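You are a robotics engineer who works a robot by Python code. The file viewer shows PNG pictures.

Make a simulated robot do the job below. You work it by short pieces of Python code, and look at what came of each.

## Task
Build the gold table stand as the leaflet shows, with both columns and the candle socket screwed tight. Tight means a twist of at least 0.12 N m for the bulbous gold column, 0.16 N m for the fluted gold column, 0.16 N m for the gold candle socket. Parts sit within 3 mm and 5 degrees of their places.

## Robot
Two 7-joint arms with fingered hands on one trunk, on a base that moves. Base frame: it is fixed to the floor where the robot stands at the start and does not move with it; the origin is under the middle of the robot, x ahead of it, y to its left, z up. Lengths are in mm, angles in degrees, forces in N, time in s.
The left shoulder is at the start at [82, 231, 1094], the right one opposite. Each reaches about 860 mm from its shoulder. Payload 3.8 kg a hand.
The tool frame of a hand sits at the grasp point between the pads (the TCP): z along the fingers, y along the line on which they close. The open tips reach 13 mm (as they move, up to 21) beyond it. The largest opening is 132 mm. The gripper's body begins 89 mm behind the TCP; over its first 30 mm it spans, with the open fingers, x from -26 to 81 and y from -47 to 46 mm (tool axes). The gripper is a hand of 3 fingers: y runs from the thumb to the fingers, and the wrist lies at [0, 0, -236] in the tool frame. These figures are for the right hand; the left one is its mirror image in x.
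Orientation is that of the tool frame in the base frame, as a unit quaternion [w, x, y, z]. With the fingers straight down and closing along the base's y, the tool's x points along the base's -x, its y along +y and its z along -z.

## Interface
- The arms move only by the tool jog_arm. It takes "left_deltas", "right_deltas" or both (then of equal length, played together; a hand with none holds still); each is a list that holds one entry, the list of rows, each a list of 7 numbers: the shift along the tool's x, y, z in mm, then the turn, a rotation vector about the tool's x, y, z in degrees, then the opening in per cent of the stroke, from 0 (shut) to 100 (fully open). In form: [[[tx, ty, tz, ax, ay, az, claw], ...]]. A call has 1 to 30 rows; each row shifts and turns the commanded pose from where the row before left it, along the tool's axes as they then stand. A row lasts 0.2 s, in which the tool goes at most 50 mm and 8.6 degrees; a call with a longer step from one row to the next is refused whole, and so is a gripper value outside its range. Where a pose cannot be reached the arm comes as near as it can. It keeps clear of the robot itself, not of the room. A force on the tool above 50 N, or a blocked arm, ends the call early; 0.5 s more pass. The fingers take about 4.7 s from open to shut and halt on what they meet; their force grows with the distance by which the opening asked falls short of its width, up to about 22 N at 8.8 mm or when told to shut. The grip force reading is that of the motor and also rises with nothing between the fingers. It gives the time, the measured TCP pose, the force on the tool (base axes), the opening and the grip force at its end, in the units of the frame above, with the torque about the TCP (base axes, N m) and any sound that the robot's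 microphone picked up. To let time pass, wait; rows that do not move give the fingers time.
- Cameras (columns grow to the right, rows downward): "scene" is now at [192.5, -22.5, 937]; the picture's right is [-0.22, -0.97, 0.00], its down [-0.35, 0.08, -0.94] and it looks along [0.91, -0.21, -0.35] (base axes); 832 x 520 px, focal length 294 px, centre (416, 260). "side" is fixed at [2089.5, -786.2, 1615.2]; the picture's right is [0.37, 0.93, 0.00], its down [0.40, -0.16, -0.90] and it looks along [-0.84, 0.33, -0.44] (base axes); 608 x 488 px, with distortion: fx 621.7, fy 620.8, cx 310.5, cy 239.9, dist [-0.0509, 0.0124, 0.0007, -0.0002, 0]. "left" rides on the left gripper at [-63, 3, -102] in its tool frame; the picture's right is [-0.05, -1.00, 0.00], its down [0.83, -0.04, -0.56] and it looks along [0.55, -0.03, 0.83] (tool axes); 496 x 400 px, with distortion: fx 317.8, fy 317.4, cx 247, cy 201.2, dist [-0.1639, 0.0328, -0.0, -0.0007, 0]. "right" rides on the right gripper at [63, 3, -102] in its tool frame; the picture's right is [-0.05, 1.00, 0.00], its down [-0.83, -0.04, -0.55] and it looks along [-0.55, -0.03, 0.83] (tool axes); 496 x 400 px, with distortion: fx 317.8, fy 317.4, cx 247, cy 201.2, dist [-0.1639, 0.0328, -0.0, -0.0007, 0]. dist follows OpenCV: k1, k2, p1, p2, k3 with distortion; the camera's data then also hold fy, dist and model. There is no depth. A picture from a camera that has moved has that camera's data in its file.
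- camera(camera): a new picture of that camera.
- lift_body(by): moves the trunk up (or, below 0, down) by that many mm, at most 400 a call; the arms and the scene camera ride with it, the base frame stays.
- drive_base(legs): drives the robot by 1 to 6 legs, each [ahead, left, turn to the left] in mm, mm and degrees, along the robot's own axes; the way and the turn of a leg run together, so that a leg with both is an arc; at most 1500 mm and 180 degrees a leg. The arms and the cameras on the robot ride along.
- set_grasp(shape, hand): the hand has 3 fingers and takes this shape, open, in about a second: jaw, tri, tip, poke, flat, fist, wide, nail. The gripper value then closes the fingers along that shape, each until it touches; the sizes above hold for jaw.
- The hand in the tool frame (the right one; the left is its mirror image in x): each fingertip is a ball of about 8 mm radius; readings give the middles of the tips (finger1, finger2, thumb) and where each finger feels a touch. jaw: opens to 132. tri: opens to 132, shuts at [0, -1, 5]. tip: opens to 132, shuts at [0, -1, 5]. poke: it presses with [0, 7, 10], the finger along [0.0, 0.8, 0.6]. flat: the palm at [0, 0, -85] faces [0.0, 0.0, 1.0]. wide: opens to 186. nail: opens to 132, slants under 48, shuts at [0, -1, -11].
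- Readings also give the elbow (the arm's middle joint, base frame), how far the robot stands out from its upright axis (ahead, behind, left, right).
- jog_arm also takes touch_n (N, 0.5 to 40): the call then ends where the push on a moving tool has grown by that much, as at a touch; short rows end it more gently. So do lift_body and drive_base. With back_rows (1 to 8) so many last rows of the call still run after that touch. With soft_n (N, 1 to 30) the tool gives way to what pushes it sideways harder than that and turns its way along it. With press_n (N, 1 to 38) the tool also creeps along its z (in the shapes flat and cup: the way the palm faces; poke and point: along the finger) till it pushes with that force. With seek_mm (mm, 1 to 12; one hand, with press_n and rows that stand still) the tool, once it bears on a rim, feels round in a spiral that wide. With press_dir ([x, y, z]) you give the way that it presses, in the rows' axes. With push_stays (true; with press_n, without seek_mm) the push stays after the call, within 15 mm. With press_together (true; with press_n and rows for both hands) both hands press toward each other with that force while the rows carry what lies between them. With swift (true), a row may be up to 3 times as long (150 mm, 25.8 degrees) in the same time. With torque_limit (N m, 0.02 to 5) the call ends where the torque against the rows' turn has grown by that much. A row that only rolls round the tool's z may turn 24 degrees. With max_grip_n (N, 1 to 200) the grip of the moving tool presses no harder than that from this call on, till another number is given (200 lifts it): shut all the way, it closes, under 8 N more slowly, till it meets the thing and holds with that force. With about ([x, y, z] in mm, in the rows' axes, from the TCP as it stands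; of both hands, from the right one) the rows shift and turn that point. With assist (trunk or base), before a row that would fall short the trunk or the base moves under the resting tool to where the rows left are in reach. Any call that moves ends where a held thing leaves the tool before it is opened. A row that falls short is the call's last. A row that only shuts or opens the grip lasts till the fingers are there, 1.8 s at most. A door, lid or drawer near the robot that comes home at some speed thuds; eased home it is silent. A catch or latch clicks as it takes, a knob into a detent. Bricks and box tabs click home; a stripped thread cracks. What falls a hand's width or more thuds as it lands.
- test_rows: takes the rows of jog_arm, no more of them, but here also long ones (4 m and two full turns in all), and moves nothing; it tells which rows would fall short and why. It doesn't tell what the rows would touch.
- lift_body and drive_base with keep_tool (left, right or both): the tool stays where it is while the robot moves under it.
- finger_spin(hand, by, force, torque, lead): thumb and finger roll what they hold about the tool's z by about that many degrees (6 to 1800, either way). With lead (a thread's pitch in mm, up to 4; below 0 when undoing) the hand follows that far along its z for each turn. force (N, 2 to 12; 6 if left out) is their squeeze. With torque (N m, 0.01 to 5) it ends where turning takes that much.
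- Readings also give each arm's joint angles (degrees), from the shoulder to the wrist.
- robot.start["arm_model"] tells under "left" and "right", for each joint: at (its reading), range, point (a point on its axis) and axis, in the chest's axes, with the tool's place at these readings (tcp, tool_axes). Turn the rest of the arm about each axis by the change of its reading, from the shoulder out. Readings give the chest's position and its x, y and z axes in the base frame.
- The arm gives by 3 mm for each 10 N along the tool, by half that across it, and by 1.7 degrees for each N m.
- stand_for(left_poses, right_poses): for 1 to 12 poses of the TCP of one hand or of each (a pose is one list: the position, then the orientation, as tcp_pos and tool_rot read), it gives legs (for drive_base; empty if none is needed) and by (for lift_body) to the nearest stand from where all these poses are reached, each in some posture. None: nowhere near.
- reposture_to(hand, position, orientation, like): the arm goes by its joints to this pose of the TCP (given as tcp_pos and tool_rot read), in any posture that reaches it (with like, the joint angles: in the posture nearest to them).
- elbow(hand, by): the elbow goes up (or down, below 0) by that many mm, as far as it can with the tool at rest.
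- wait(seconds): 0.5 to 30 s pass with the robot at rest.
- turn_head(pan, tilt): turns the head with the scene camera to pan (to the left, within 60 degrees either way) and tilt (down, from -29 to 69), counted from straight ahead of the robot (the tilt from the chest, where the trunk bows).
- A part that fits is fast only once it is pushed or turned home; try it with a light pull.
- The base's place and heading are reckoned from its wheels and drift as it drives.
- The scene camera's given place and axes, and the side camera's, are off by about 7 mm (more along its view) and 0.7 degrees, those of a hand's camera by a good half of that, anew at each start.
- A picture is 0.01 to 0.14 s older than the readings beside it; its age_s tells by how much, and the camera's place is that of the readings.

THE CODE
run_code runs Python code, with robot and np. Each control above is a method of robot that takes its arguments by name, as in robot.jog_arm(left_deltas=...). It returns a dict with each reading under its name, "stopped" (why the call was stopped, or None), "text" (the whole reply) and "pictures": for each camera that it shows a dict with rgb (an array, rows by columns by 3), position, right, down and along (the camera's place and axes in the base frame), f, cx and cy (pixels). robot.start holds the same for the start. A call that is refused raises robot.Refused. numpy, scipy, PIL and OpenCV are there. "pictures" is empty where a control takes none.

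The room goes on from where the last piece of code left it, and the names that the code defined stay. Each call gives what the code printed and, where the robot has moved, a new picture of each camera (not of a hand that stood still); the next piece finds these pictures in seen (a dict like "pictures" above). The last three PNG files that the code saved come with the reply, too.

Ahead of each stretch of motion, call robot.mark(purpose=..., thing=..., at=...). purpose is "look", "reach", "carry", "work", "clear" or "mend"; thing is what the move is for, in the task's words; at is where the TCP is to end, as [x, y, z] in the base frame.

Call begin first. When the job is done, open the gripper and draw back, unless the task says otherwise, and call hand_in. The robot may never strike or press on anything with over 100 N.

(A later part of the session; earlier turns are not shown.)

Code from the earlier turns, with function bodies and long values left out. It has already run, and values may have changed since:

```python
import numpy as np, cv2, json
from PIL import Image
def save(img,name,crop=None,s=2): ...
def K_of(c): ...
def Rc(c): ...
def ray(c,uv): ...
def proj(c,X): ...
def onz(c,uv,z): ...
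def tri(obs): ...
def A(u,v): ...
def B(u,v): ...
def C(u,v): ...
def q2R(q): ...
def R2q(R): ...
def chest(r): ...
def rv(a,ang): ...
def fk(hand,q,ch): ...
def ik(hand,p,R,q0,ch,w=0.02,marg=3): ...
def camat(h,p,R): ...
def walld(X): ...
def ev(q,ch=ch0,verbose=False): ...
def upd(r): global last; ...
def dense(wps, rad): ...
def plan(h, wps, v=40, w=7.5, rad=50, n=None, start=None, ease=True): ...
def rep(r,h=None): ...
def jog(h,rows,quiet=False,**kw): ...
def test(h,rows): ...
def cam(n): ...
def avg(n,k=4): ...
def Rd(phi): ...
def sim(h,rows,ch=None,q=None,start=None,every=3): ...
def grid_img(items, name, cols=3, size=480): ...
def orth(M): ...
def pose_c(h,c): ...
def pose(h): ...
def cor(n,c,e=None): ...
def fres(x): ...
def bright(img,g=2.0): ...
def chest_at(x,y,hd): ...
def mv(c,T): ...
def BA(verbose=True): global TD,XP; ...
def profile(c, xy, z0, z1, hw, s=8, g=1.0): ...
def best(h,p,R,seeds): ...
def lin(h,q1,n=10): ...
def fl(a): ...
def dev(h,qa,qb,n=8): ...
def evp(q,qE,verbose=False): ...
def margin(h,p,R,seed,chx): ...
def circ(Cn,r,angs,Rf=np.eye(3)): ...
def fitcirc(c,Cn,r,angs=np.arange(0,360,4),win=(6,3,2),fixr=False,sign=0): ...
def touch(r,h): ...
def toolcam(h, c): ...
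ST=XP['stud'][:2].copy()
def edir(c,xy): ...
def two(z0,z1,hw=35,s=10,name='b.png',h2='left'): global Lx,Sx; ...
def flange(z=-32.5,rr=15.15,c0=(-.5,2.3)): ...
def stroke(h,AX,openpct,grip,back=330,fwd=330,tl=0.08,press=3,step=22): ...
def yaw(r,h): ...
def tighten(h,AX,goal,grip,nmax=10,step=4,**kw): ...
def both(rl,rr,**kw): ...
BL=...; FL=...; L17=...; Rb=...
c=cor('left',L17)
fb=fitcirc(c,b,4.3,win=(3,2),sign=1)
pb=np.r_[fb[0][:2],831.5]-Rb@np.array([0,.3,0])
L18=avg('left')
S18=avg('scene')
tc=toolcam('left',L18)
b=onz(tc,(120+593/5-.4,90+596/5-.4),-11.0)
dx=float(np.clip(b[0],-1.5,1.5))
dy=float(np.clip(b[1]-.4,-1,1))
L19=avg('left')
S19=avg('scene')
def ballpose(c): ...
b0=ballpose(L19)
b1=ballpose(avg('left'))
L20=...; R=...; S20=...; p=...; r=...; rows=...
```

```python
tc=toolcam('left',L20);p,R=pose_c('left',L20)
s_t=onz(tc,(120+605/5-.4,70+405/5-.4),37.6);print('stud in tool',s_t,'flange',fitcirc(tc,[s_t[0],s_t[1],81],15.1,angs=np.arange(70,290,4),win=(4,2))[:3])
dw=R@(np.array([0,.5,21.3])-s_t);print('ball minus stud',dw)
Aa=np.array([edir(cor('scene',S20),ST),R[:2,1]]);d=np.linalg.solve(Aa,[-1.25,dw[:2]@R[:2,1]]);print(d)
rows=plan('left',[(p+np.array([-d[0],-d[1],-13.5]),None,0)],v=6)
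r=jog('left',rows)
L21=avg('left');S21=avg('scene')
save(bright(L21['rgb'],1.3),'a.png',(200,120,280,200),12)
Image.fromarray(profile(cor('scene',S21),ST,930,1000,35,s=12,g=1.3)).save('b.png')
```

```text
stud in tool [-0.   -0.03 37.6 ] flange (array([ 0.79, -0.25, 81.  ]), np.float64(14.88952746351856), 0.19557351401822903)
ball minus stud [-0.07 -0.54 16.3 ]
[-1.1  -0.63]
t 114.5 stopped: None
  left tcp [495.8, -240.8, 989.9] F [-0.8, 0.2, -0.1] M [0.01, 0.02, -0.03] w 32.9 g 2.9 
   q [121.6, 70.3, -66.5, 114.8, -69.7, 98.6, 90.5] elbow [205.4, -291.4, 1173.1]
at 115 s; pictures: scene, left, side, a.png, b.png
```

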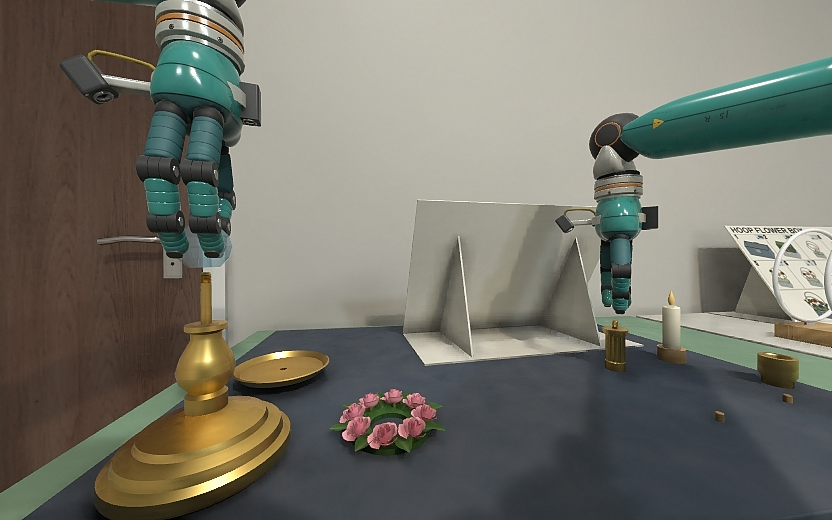

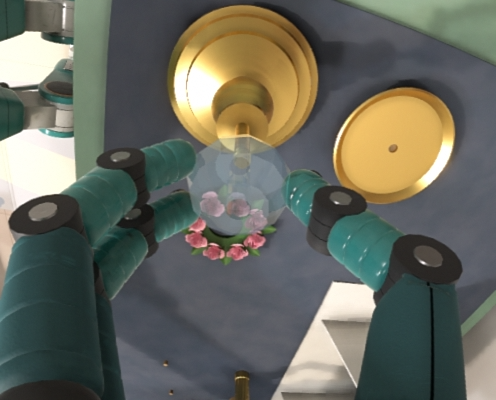

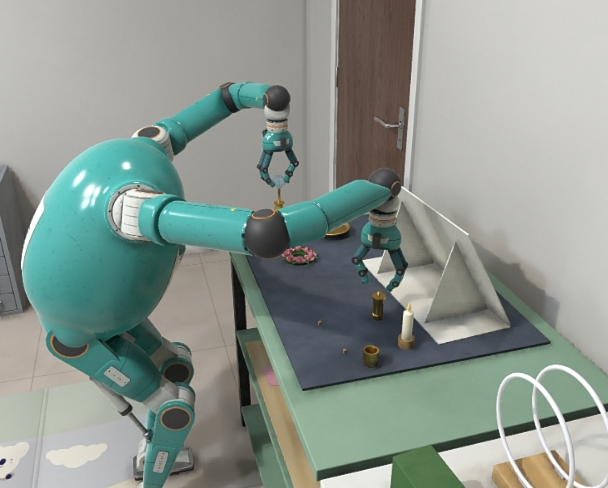

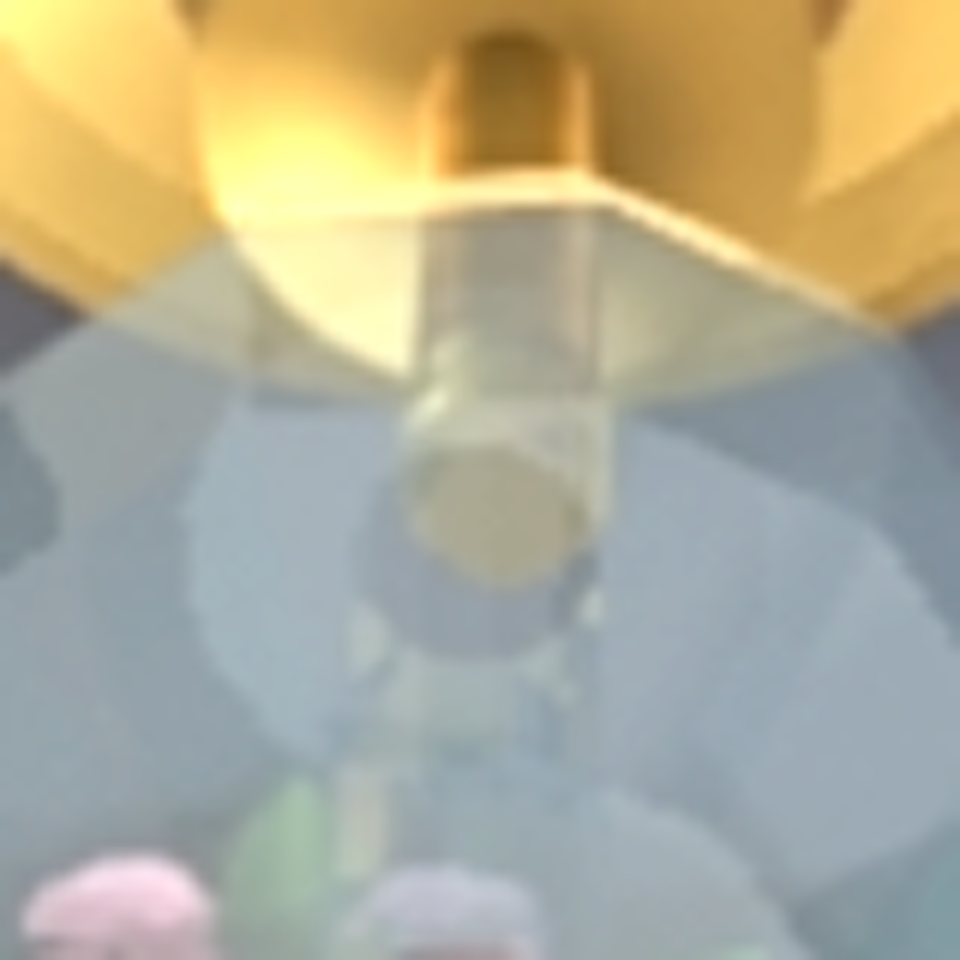

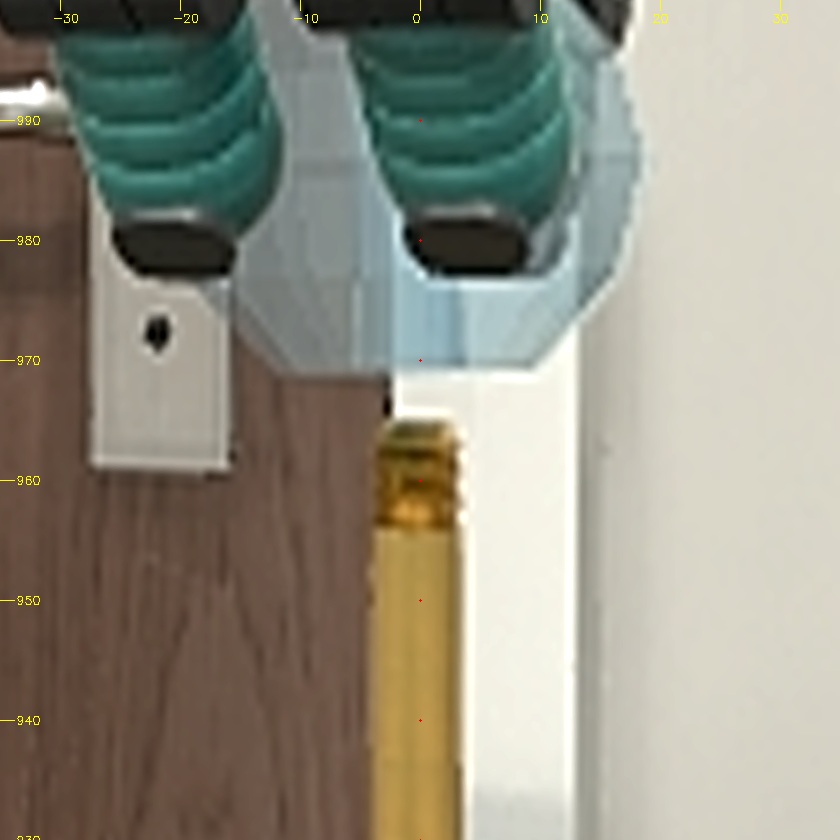

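```python
r=jog('left',[[.2,-.9,1.5,0,0,0,0]]+[[0,0,2,0,0,0,0]]*5,touch_n=2)
L22=avg('left');b=ballpose(L22);print(b);touch(r,'left')
if not r['stopped'] and r['left_gripper_width']>31 and abs(np.mean([t[2] for t in r['left_touch']])-4.7)<1.5:
    r=jog('left',[[0,0,4,0,0,0,0]]*8+[[0,0,1.5,0,0,0,0]]*3,touch_n=2.2);touch(r,'left')
S22=avg('scene')
Image.fromarray(profile(cor('scene',S22),ST,905,995,40,s=11,g=1.3)).save('b.png')
```

```text
t 116.1 stopped: None
  left tcp [496.5, -238.9, 978.0] F [0.1, 0.0, -0.2] M [0.0, -0.01, 0.01] w 32.9 g 3.3 
   q [120.3, 70.2, -67.0, 115.5, -71.0, 97.4, 90.6] elbow [202.3, -288.6, 1165.3]
(array([ -0.5 ,   0.56, -13.  ]), 0.37, array([-0.13,  0.41, 21.3 ]), 0.24)
{'left_gripper_width': 32.9, 'left_grip_force': 3.3, 'left_shape': 'jaw', 'left_fingertips': [[-12.4, 24.7, 5.2], [12.2, 24.5, 5.0], [0.1, -24.8, 3.5]], 'left_touch': [[-9.1, 18.7, 5.3], [7.1, 20.4, 5.1], [0.8, -17.4, 4.3]], "left joints allow a turn about the tool's z of": [260.0, -80.0]} {}
t 118.6 stopped: None
  left tcp [496.1, -240.4, 942.0] F [0.1, 0.5, 1.9] M [0.01, 0.0, 0.04] w 32.9 g 3.1 
   q [116.6, 70.2, -69.4, 118.1, -75.1, 93.3, 91.1] elbow [200.6, -287.7, 1154.2]
{'left_gripper_width': 32.9, 'left_grip_force': 3.1, 'left_shape': 'jaw', 'left_fingertips': [[-12.4, 24.7, 5.2], [12.2, 24.5, 5.0], [0.1, -24.8, 3.5]], 'left_touch': [[-8.5, 19.8, 5.0], [7.0, 19.5, 5.3], [-0.1, -17.9, 3.7]], "left joints allow a turn about the tool's z of": [260.0, -80.0]} {}
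at 119 s; pictures: scene, left, side, b.png
```

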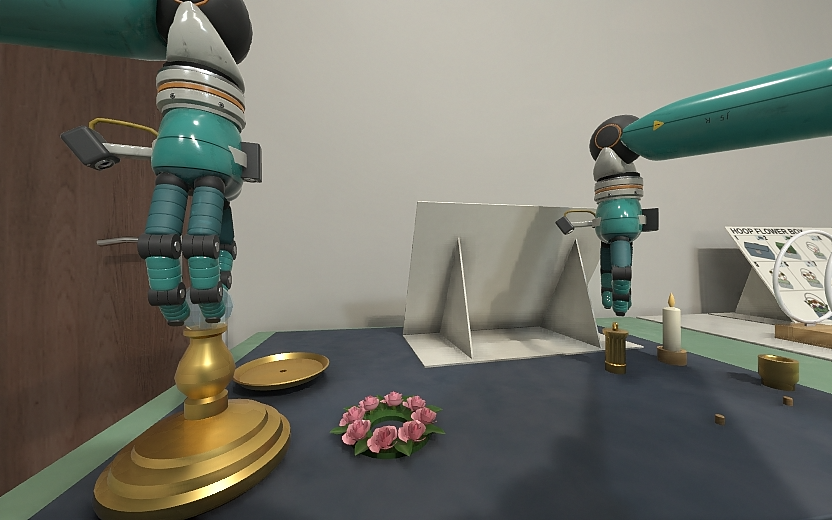

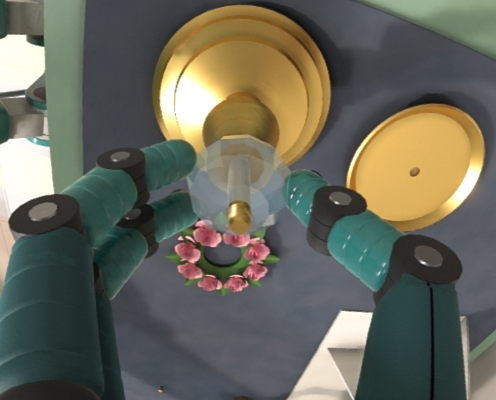

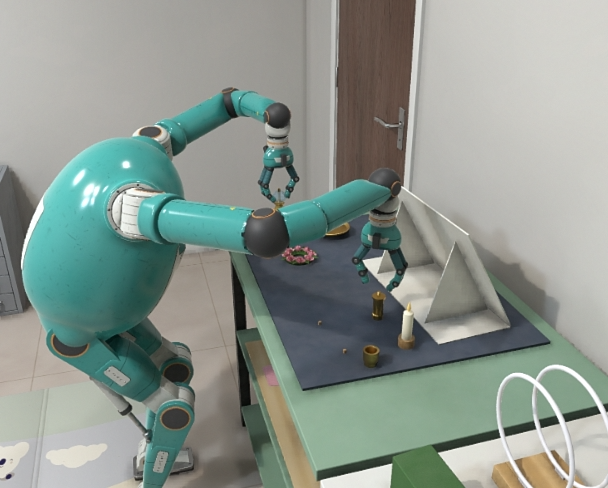

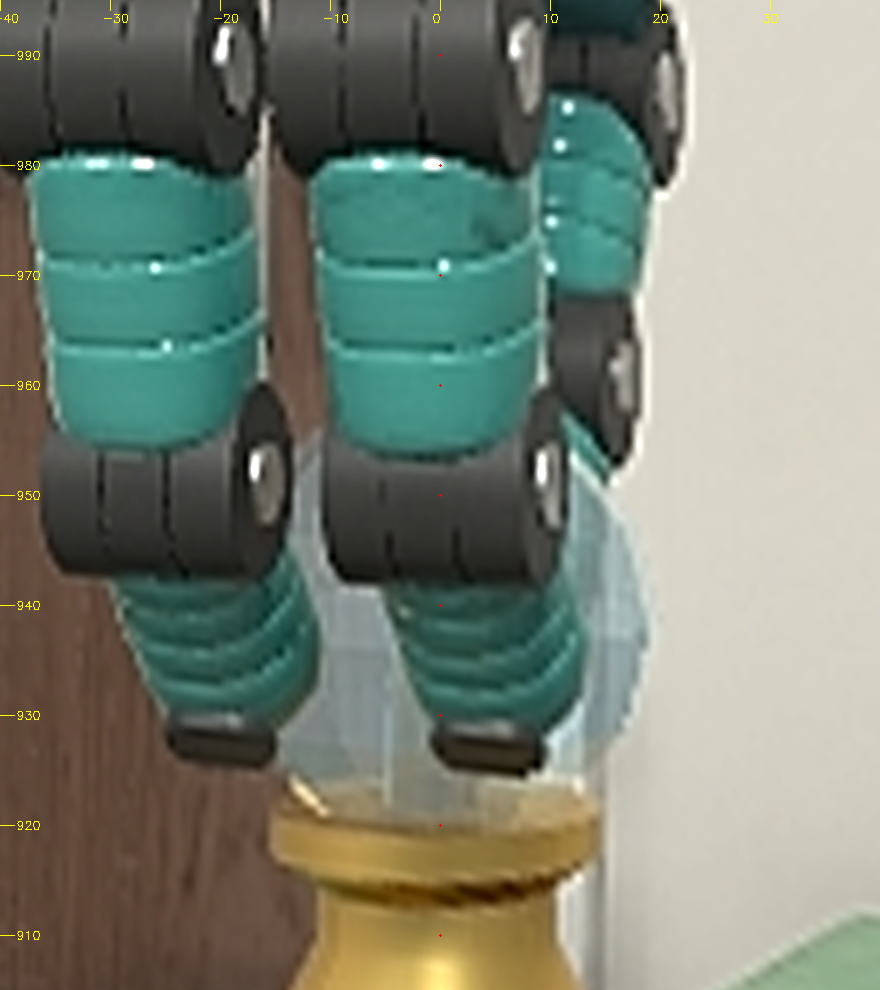

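```python
p,R=pose('left')
robot.mark(purpose="clear",thing="crystal ball",at=[290,-262,1040])
r=jog('left',[[0,0,0,0,0,0,38]],quiet=True);print(r['left_gripper_width'],r.get('left_touch'))
R23=avg('right');pr,Rr=pose_c('right',R23)
ff=fitcirc(cor('right',R23),[*FL[:2],869.8],16.1,win=(10,4,2),sign=-1);print(ff[:3],Rr.T@(ff[0]-pr),Rr[:,2].tolist(),pr)
pg=np.r_[ff[0][:2],852]-Rd(135)@np.array([0,2.8,0])
rl=plan('left',[((p[0],p[1],1015),R,55),((290,-262,1040),Rd(6),100)],v=30,rad=35,n=14)
rr=plan('right',[(pg,Rd(135),29)],n=7)+[[0,0,0,0,0,0,29]]*7
t=robot.test_rows(left_deltas=[rl],right_deltas=[rr])['text'];print(t)
if t.startswith('every row'):
    robot.mark(purpose="reach",thing="fluted gold column",at=fl(pg))
    r=both(rl,rr)
    R24=avg('right');S24=avg('scene');pr,Rr=pose_c('right',R24)
    ff=fitcirc(toolcam('right',R24),[0,2.8,pr[2]-869.8],16.1,win=(10,4,2),sign=-1);print(ff[:3],pr)
    Image.fromarray(np.hstack([profile(cor('scene',S24),FL,800,920,45,s=8,g=1.4),profile(cor('scene',S24),ST,870,990,35,s=8,g=1.2)])).save('b.png')
```

```text
49.3 None
(array([1000.95, -175.55,  869.8 ]), np.float64(16.116095466471826), 0.13361774320120612) [ 3.13  1.25 39.73] [8.746965869709761e-06, 0.0016073685143986102, -0.99999870814414] [1002.27 -178.72  909.52]
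every row is in reach
left fingertips at the last pose, as now bent (base frame): [[281.0, -295.0, 1034.0], [305.0, -292.0, 1034.0], [286.0, -227.0, 1035.0]]
right fingertips at the last pose, as now bent (base frame): [[1009.0, -149.0, 847.0], [1026.0, -166.0, 847.0], [975.0, -201.0, 848.0]]
t 123.1 stopped: None
  left tcp [288.9, -260.4, 1038.8] F [-0.5, -0.6, -0.2] M [-0.01, -0.01, 0.02] w 131.9 g 0.1 
   q [115.5, 106.4, -59.8, 118.9, -62.5, 105.4, 61.5] elbow [68.3, -440.0, 1180.8]
  right tcp [995.1, -178.2, 852.3] F [-0.9, 0.1, -0.2] M [0.01, 0.01, 0.03] w 38.8 g 0.1 
   q [99.5, 71.9, -67.8, 80.3, -87.2, 89.1, -114.2] elbow [1077.1, -465.7, 1088.2]
(array([ -0.4 ,   3.46, -17.97]), np.float64(16.128560463599218), 0.128667540040185) [ 997.15 -177.05  851.83]
at 123 s; pictures: scene, right, left, side, b.png
```

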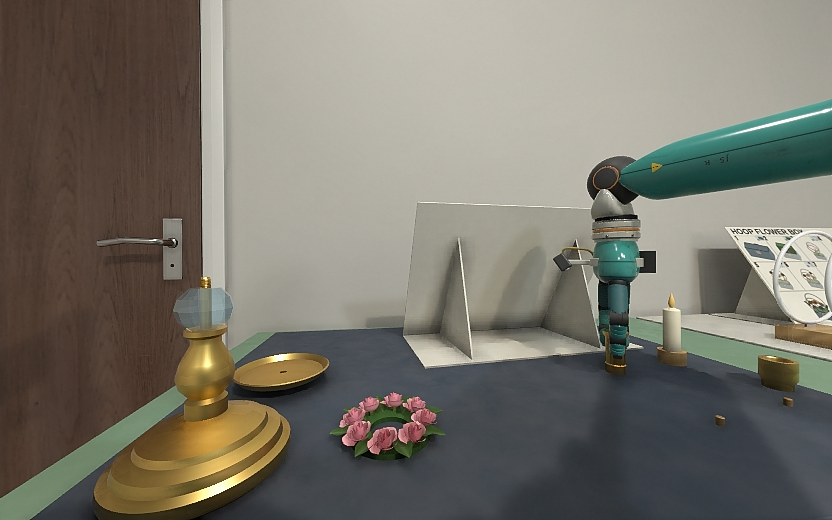

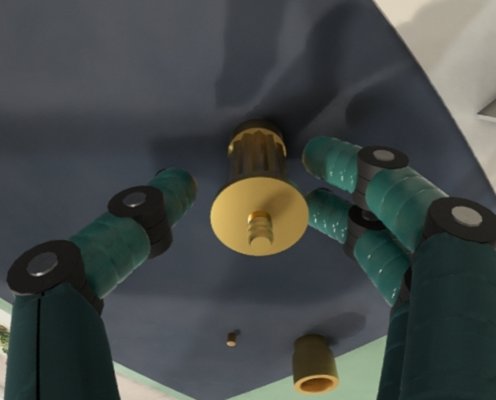

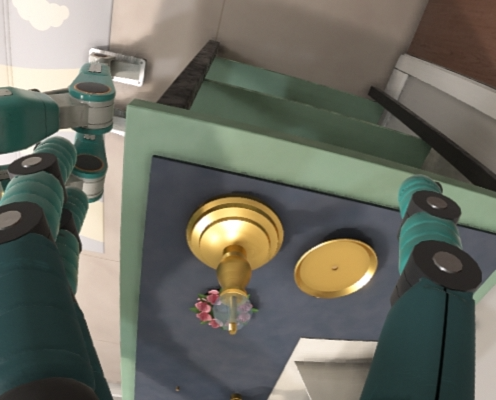

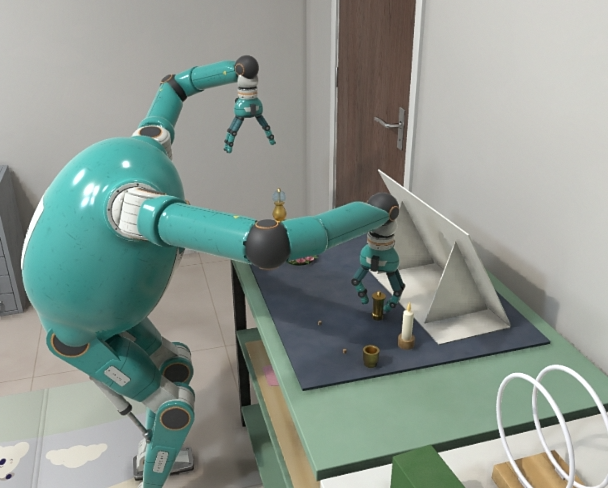

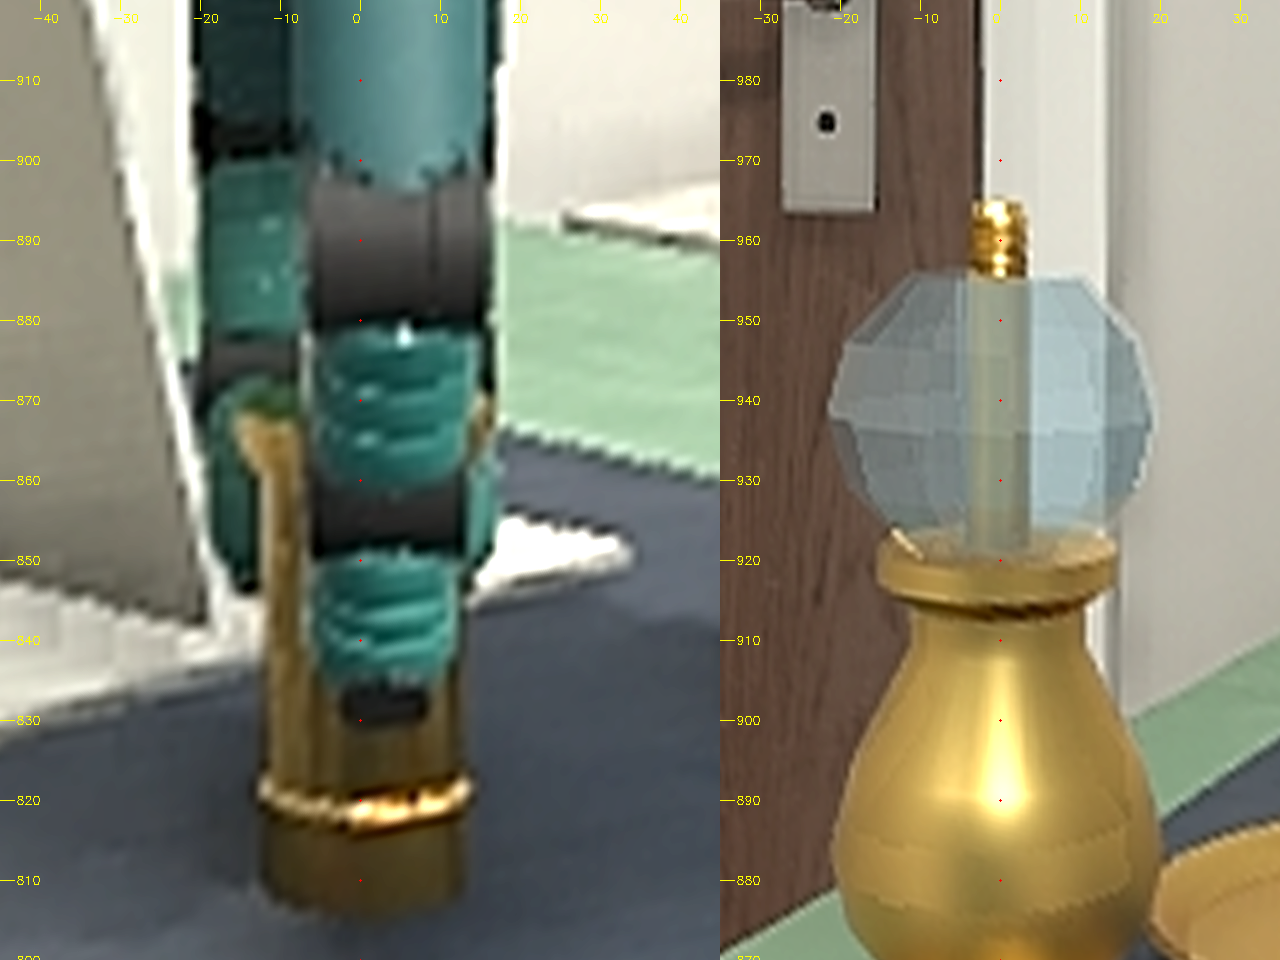

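```python
r=jog('right',[[-.2,.5,0,0,0,0,24],[0,0,0,0,0,0,0]],max_grip_n=5);touch(r,'right')
def flut(z=-18):
    f=fitcirc(toolcam('right',avg('right',2)),[-.2,3,z],16.1,win=(9,4,2),sign=-1);return f[0].round(2),round(f[1],2),round(f[2],2)
f0=flut();print(f0)
if len(r.get('right_touch',[]))>=3 and r['right_gripper_width']>10 and np.linalg.norm(f0[0][:2]-[-.2,3])<1.5:
    robot.mark(purpose="carry",thing="fluted gold column",at=fl([*ST,1003]))
    r=jog('right',[[0,0,-d,0,0,0,0] for d in (3,6,10,14)]);touch(r,'right');print(flut())
S25=avg('scene');R25=avg('right')
Image.fromarray(profile(cor('scene',S25),FL,800,930,45,s=8,g=1.4)).save('b.png');save(R25['rgb'],'a.png',(140,90,380,280),5)
```

```text
t 125.0 stopped: None
  right tcp [995.1, -178.2, 851.9] F [-0.4, 0.0, 0.3] M [0.01, -0.01, 0.01] w 18.6 g 5.2 
   q [99.5, 71.9, -67.8, 80.3, -87.3, 89.1, -114.1] elbow [1077.1, -465.7, 1088.2]
{'right_gripper_width': 18.6, 'right_grip_force': 5.2, 'right_shape': 'jaw', 'right_fingertips': [[12.3, 16.8, 4.8], [-11.8, 17.6, 4.7], [0.4, -16.9, 4.2]], 'right_touch': [[7.6, 12.4, 4.3], [-7.2, 13.0, 4.5], [-0.9, -9.2, 4.4]], "right joints allow a turn about the tool's z of": [280.0, -50.0]} {}
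(array([ -1.09,   2.47, -18.  ]), np.float64(16.21), 0.14)
t 126.3 stopped: None
  right tcp [997.5, -177.3, 885.0] F [0.0, -0.6, -1.2] M [-0.01, 0.0, 0.01] w 17.9 g 4.9 
   q [102.4, 72.4, -66.6, 79.4, -86.2, 92.9, -114.6] elbow [1072.2, -464.6, 1105.2]
{'right_gripper_width': 17.9, 'right_grip_force': 4.9, 'right_shape': 'jaw', 'right_fingertips': [[12.3, 16.8, 4.8], [-11.8, 17.6, 4.7], [0.4, -16.9, 4.2]], 'right_touch': [[7.9, 12.1, 4.8], [-7.0, 14.0, 4.9], [-0.8, -9.6, 4.0]], "right joints allow a turn about the tool's z of": [280.0, -50.0]} {}
(array([ -0.94,   2.59, -18.  ]), np.float64(16.14), 0.14)
at 126 s; pictures: scene, right, side, b.png, a.png
```

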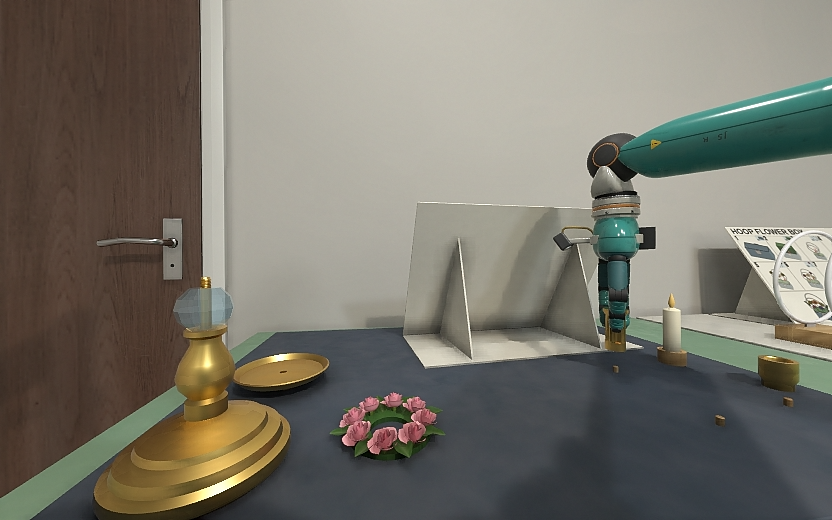

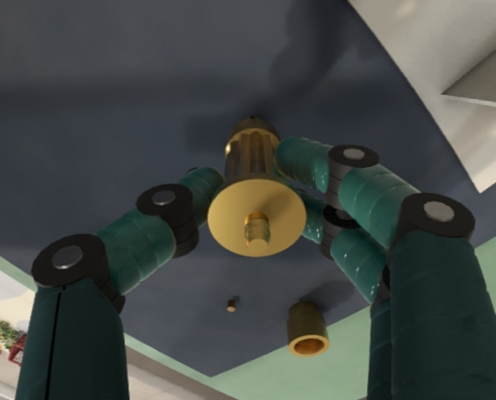

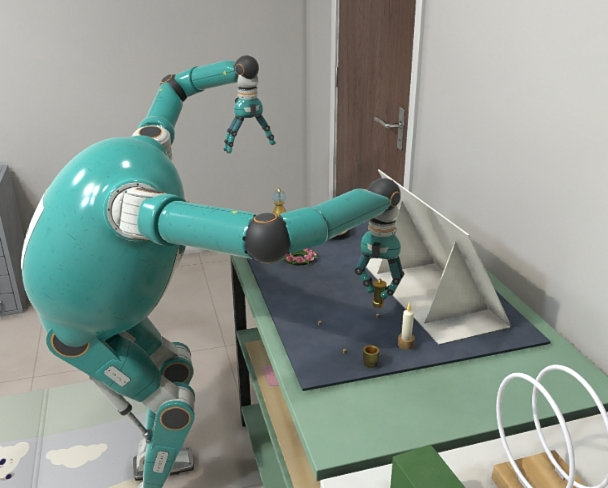

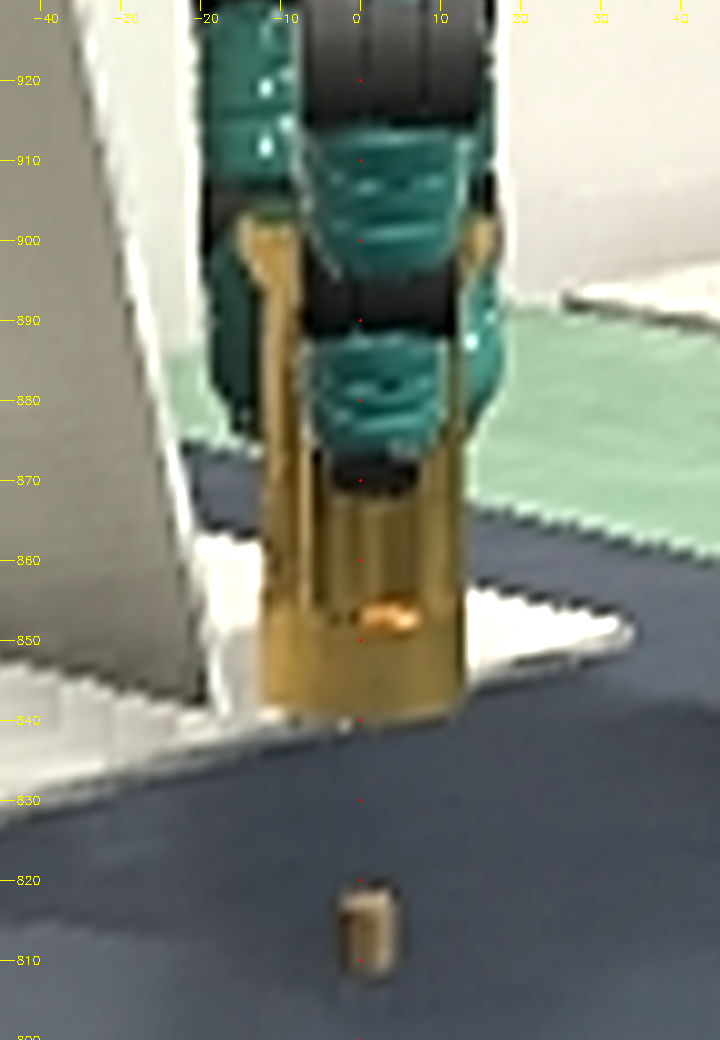

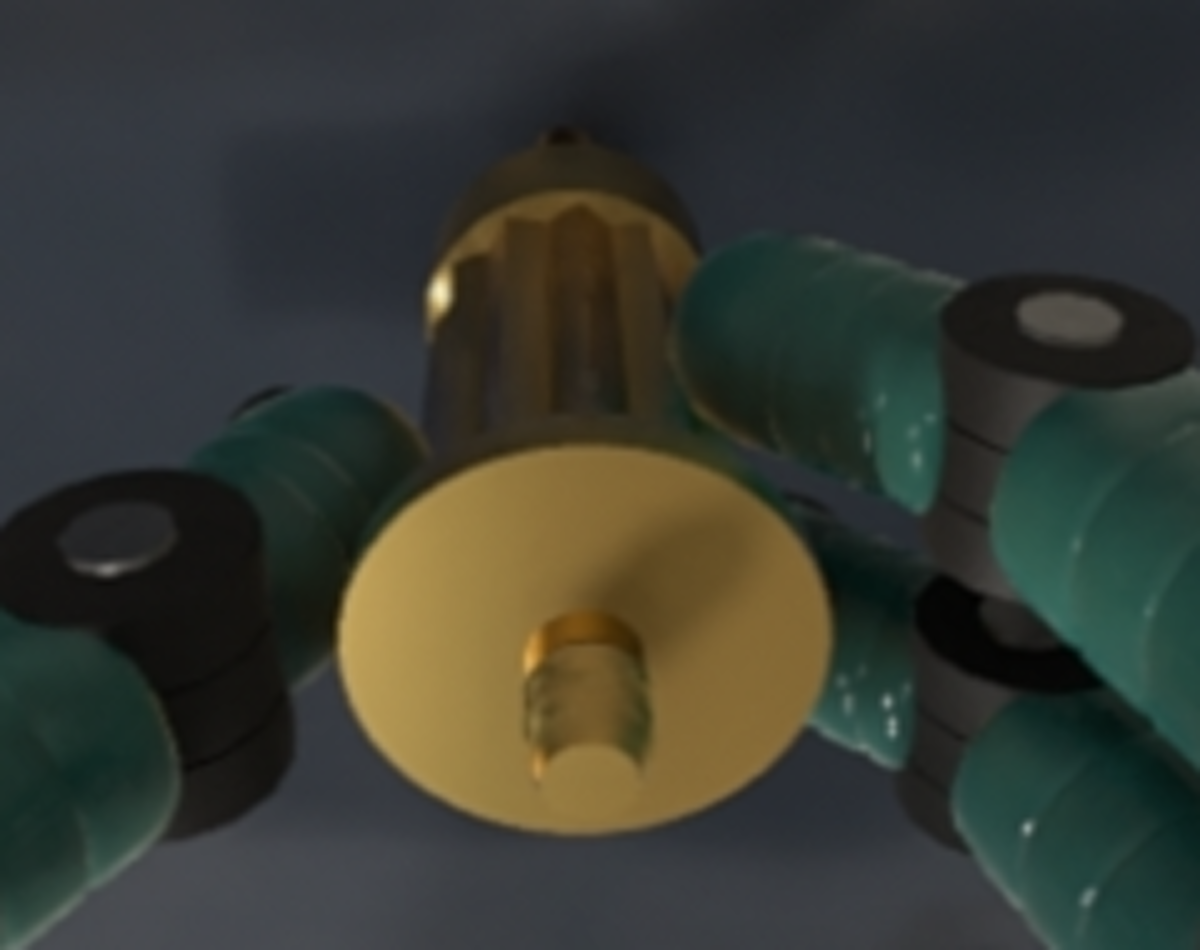

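```python
off=np.array([-.3,2.7,0]);Rt=Rd(228);pt=np.r_[ST+[0,1.5],1026]-Rt@off
rows=plan('right',[((950,-245,935),Rd(152),0),((620,-255,1040),Rd(210),0),(pt,Rt,0)],v=38,w=8,rad=70)
t=robot.test_rows(right_deltas=[rows])['text'];print(len(rows),t)
if t.startswith('every row'):
    r=jog('right',rows);touch(r,'right');print(flut(),pose('right'))
    two(935,1060,hw=35,s=9)
```

```text
17 every row is in reach
right fingertips at the last pose, as now bent (base frame): [[479.0, -243.0, 1022.0], [494.0, -224.0, 1022.0], [512.0, -256.0, 1023.0]]
t 130.2 stopped: None
  right tcp [501.1, -246.1, 1026.2] F [0.3, 0.6, -0.1] M [0.02, 0.0, 0.0] w 17.9 g 5.4 
   q [137.7, 18.8, -69.8, 70.7, -72.7, 100.1, -154.4] elbow [772.2, -352.7, 1200.7]
{'right_gripper_width': 17.9, 'right_grip_force': 5.4, 'right_shape': 'jaw', 'right_fingertips': [[12.3, 16.8, 4.8], [-11.8, 17.6, 4.7], [0.4, -16.9, 4.2]], 'right_touch': [[7.7, 11.8, 4.7], [-7.4, 12.3, 5.4], [-0.4, -10.2, 4.4]], "right joints allow a turn about the tool's z of": [350.0, -20.0]} {}
(array([ -0.96,   2.64, -18.  ]), np.float64(16.12), 0.24) (array([ 500.02, -245.2 , 1026.2 ]), array([[-0.66, -0.75, -0.01],
       [-0.75,  0.66,  0.  ],
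       [ 0.  ,  0.01, -1.  ]]))
at 130 s; pictures: scene, right, side, b.png
```

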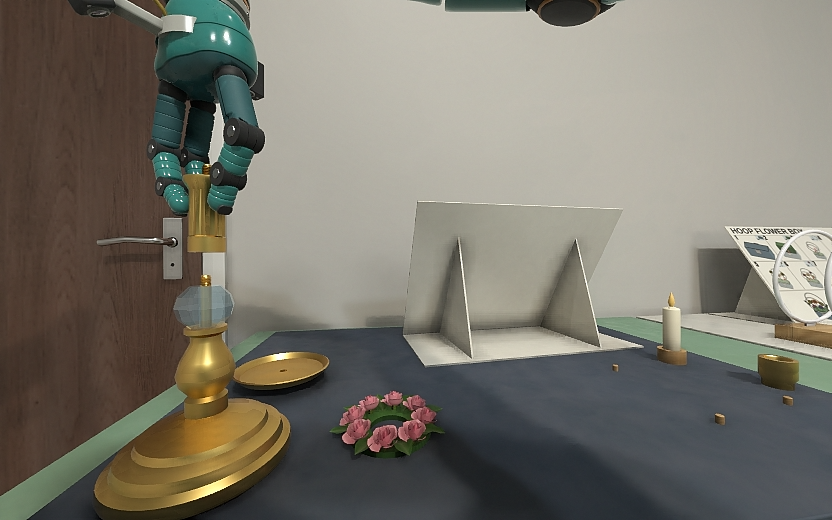

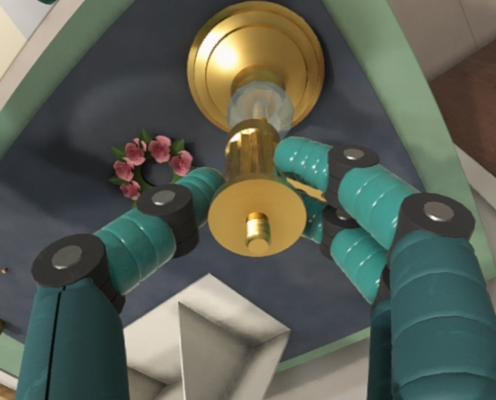

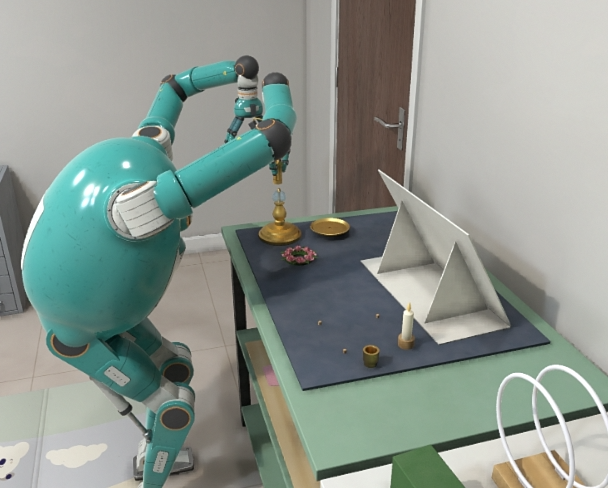

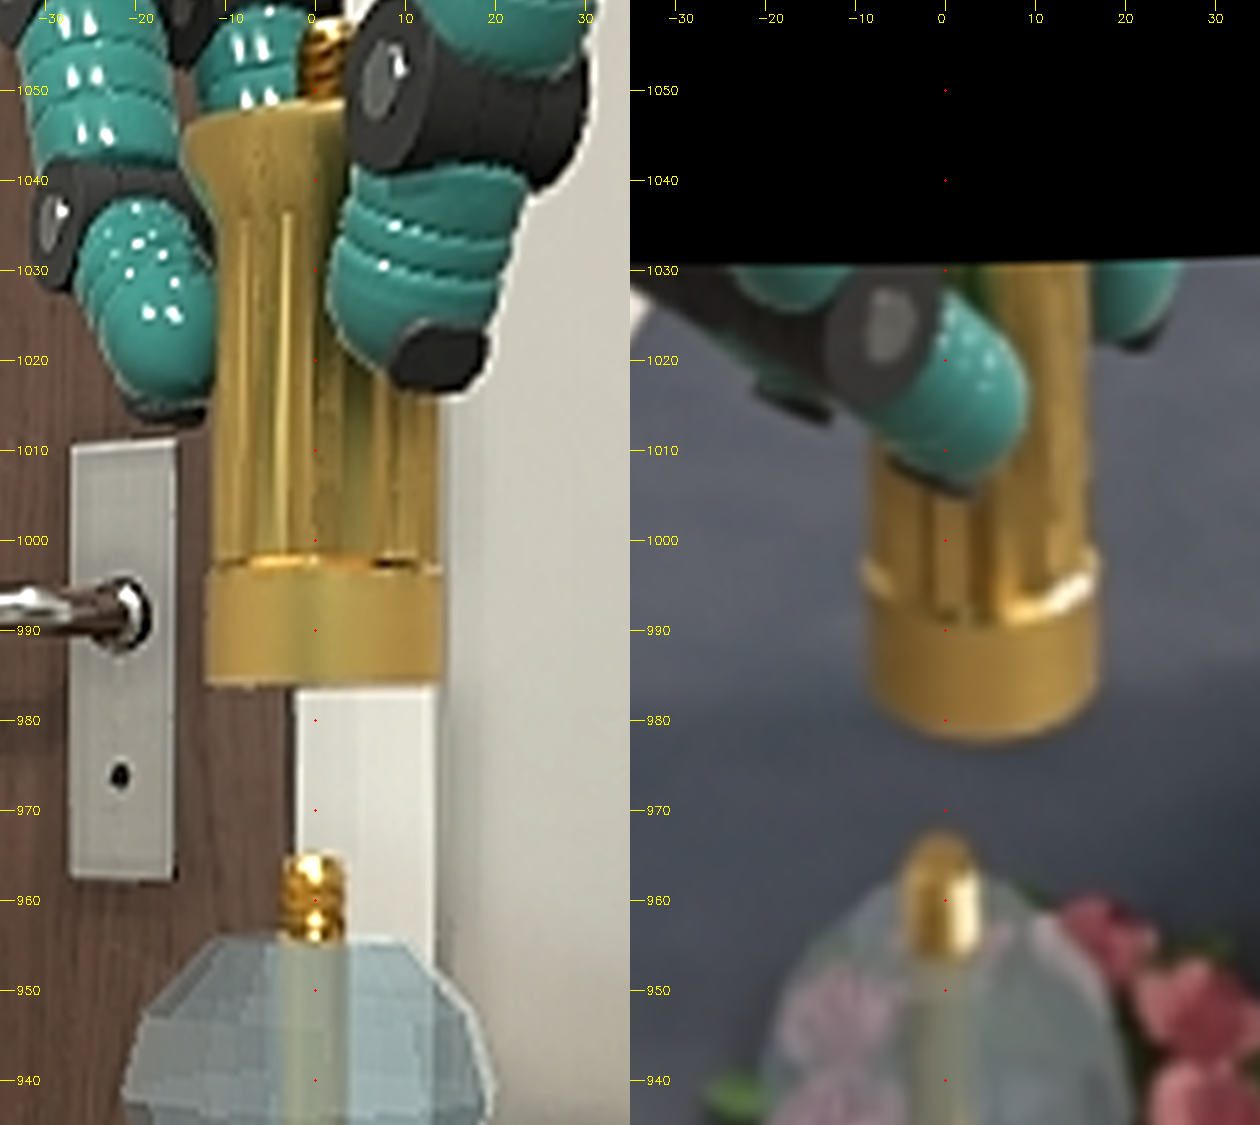

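```python
def shift(h,ds,dl,dz,v=6,c=0):
    Aa=np.array([edir(cor('scene',Sx),ST),edir(cor('left',Lx),ST)]);d=np.linalg.solve(Aa,[ds,dl]);p,R=pose(h);print('offset',d)
    return jog(h,plan(h,[(p+np.array([-d[0],-d[1],-dz]),None,c)],v=v,start=(p,R)))
r=shift('right',1.1,4.5,15.5);two(935,1005)
```

```text
offset [ 2.79 -4.23]
t 131.4 stopped: None
  right tcp [495.8, -242.8, 1011.6] F [-1.0, -0.6, -0.6] M [-0.02, -0.01, 0.0] w 17.9 g 4.7 
   q [136.6, 17.6, -70.7, 69.7, -73.8, 99.3, -155.0] elbow [767.6, -350.8, 1190.8]
at 131 s; pictures: scene, right, side, b.png
```

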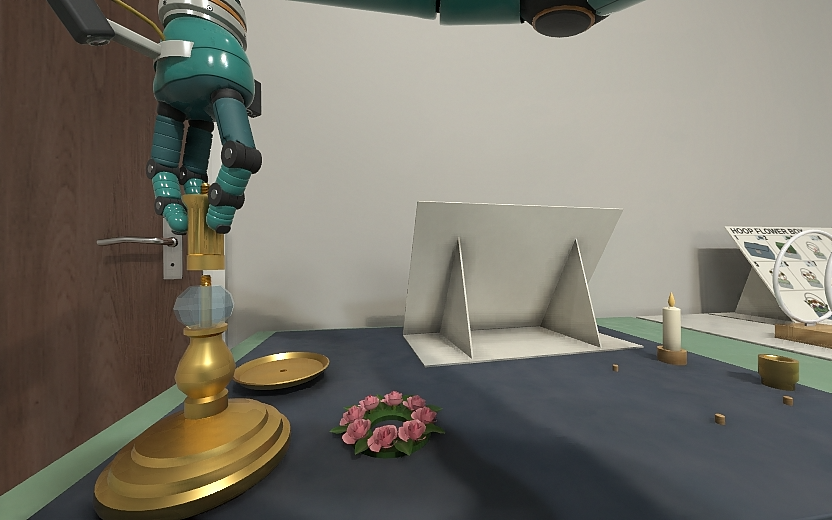

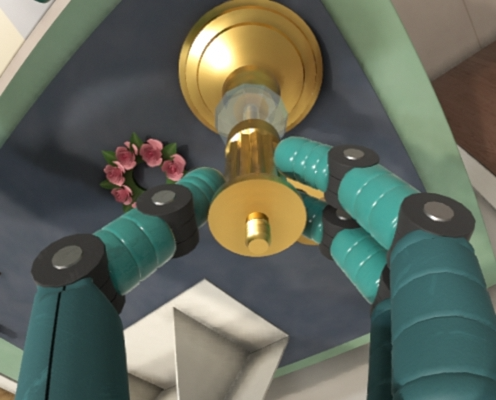

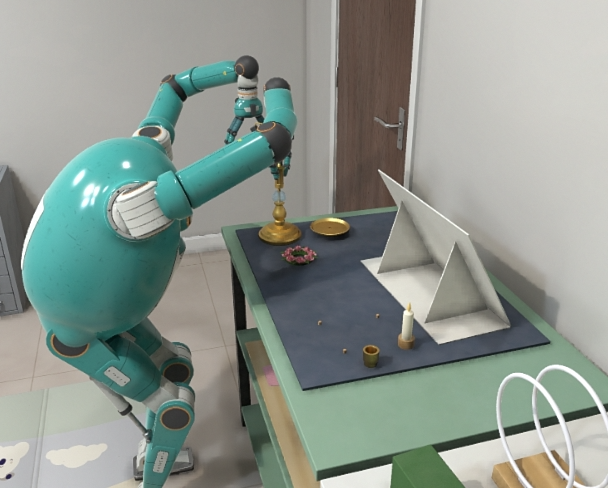

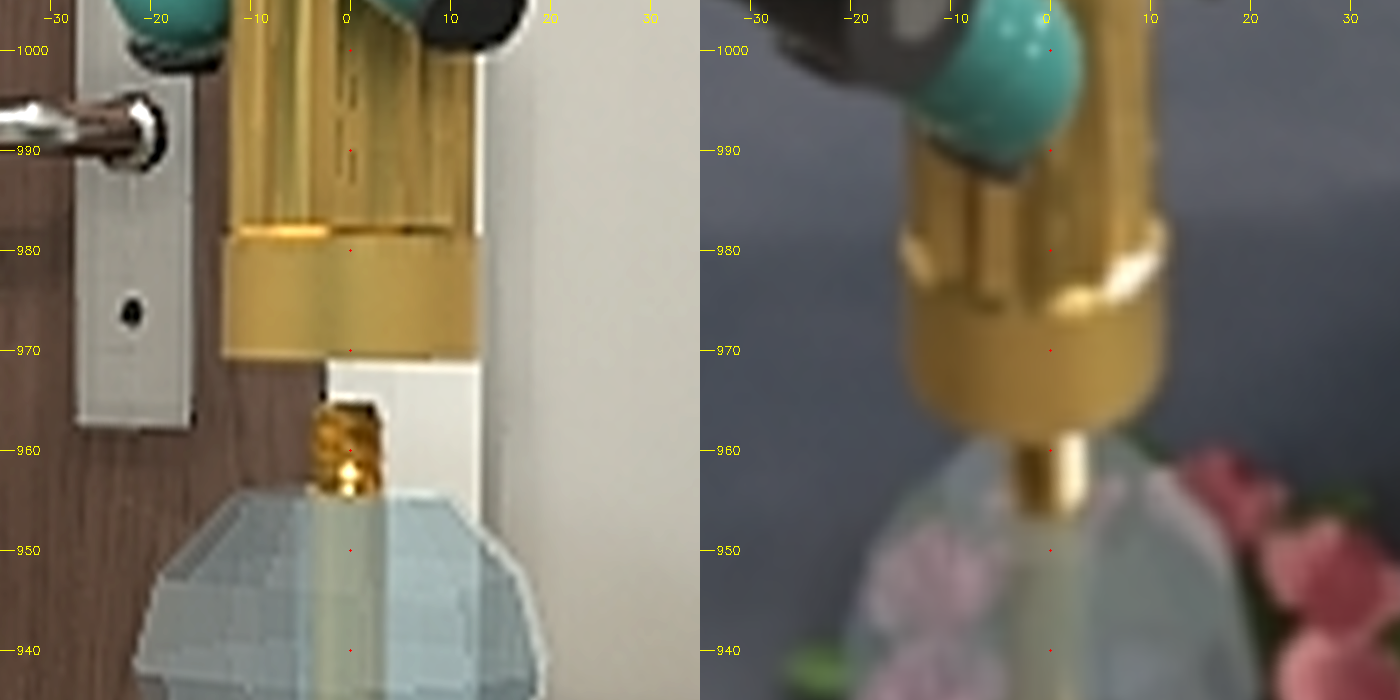

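```python
r=shift('right',.25,-1.25,2.2);two(935,1005)
```

```text
offset [-0.2   1.24]
t 132.1 stopped: None
  right tcp [496.9, -241.4, 1007.7] F [0.1, 0.5, -0.6] M [0.04, 0.0, -0.04] w 17.9 g 5.4 
   q [136.3, 17.9, -70.8, 70.5, -73.9, 99.0, -154.5] elbow [770.2, -351.7, 1188.1]
at 132 s; pictures: scene, side, b.png
```

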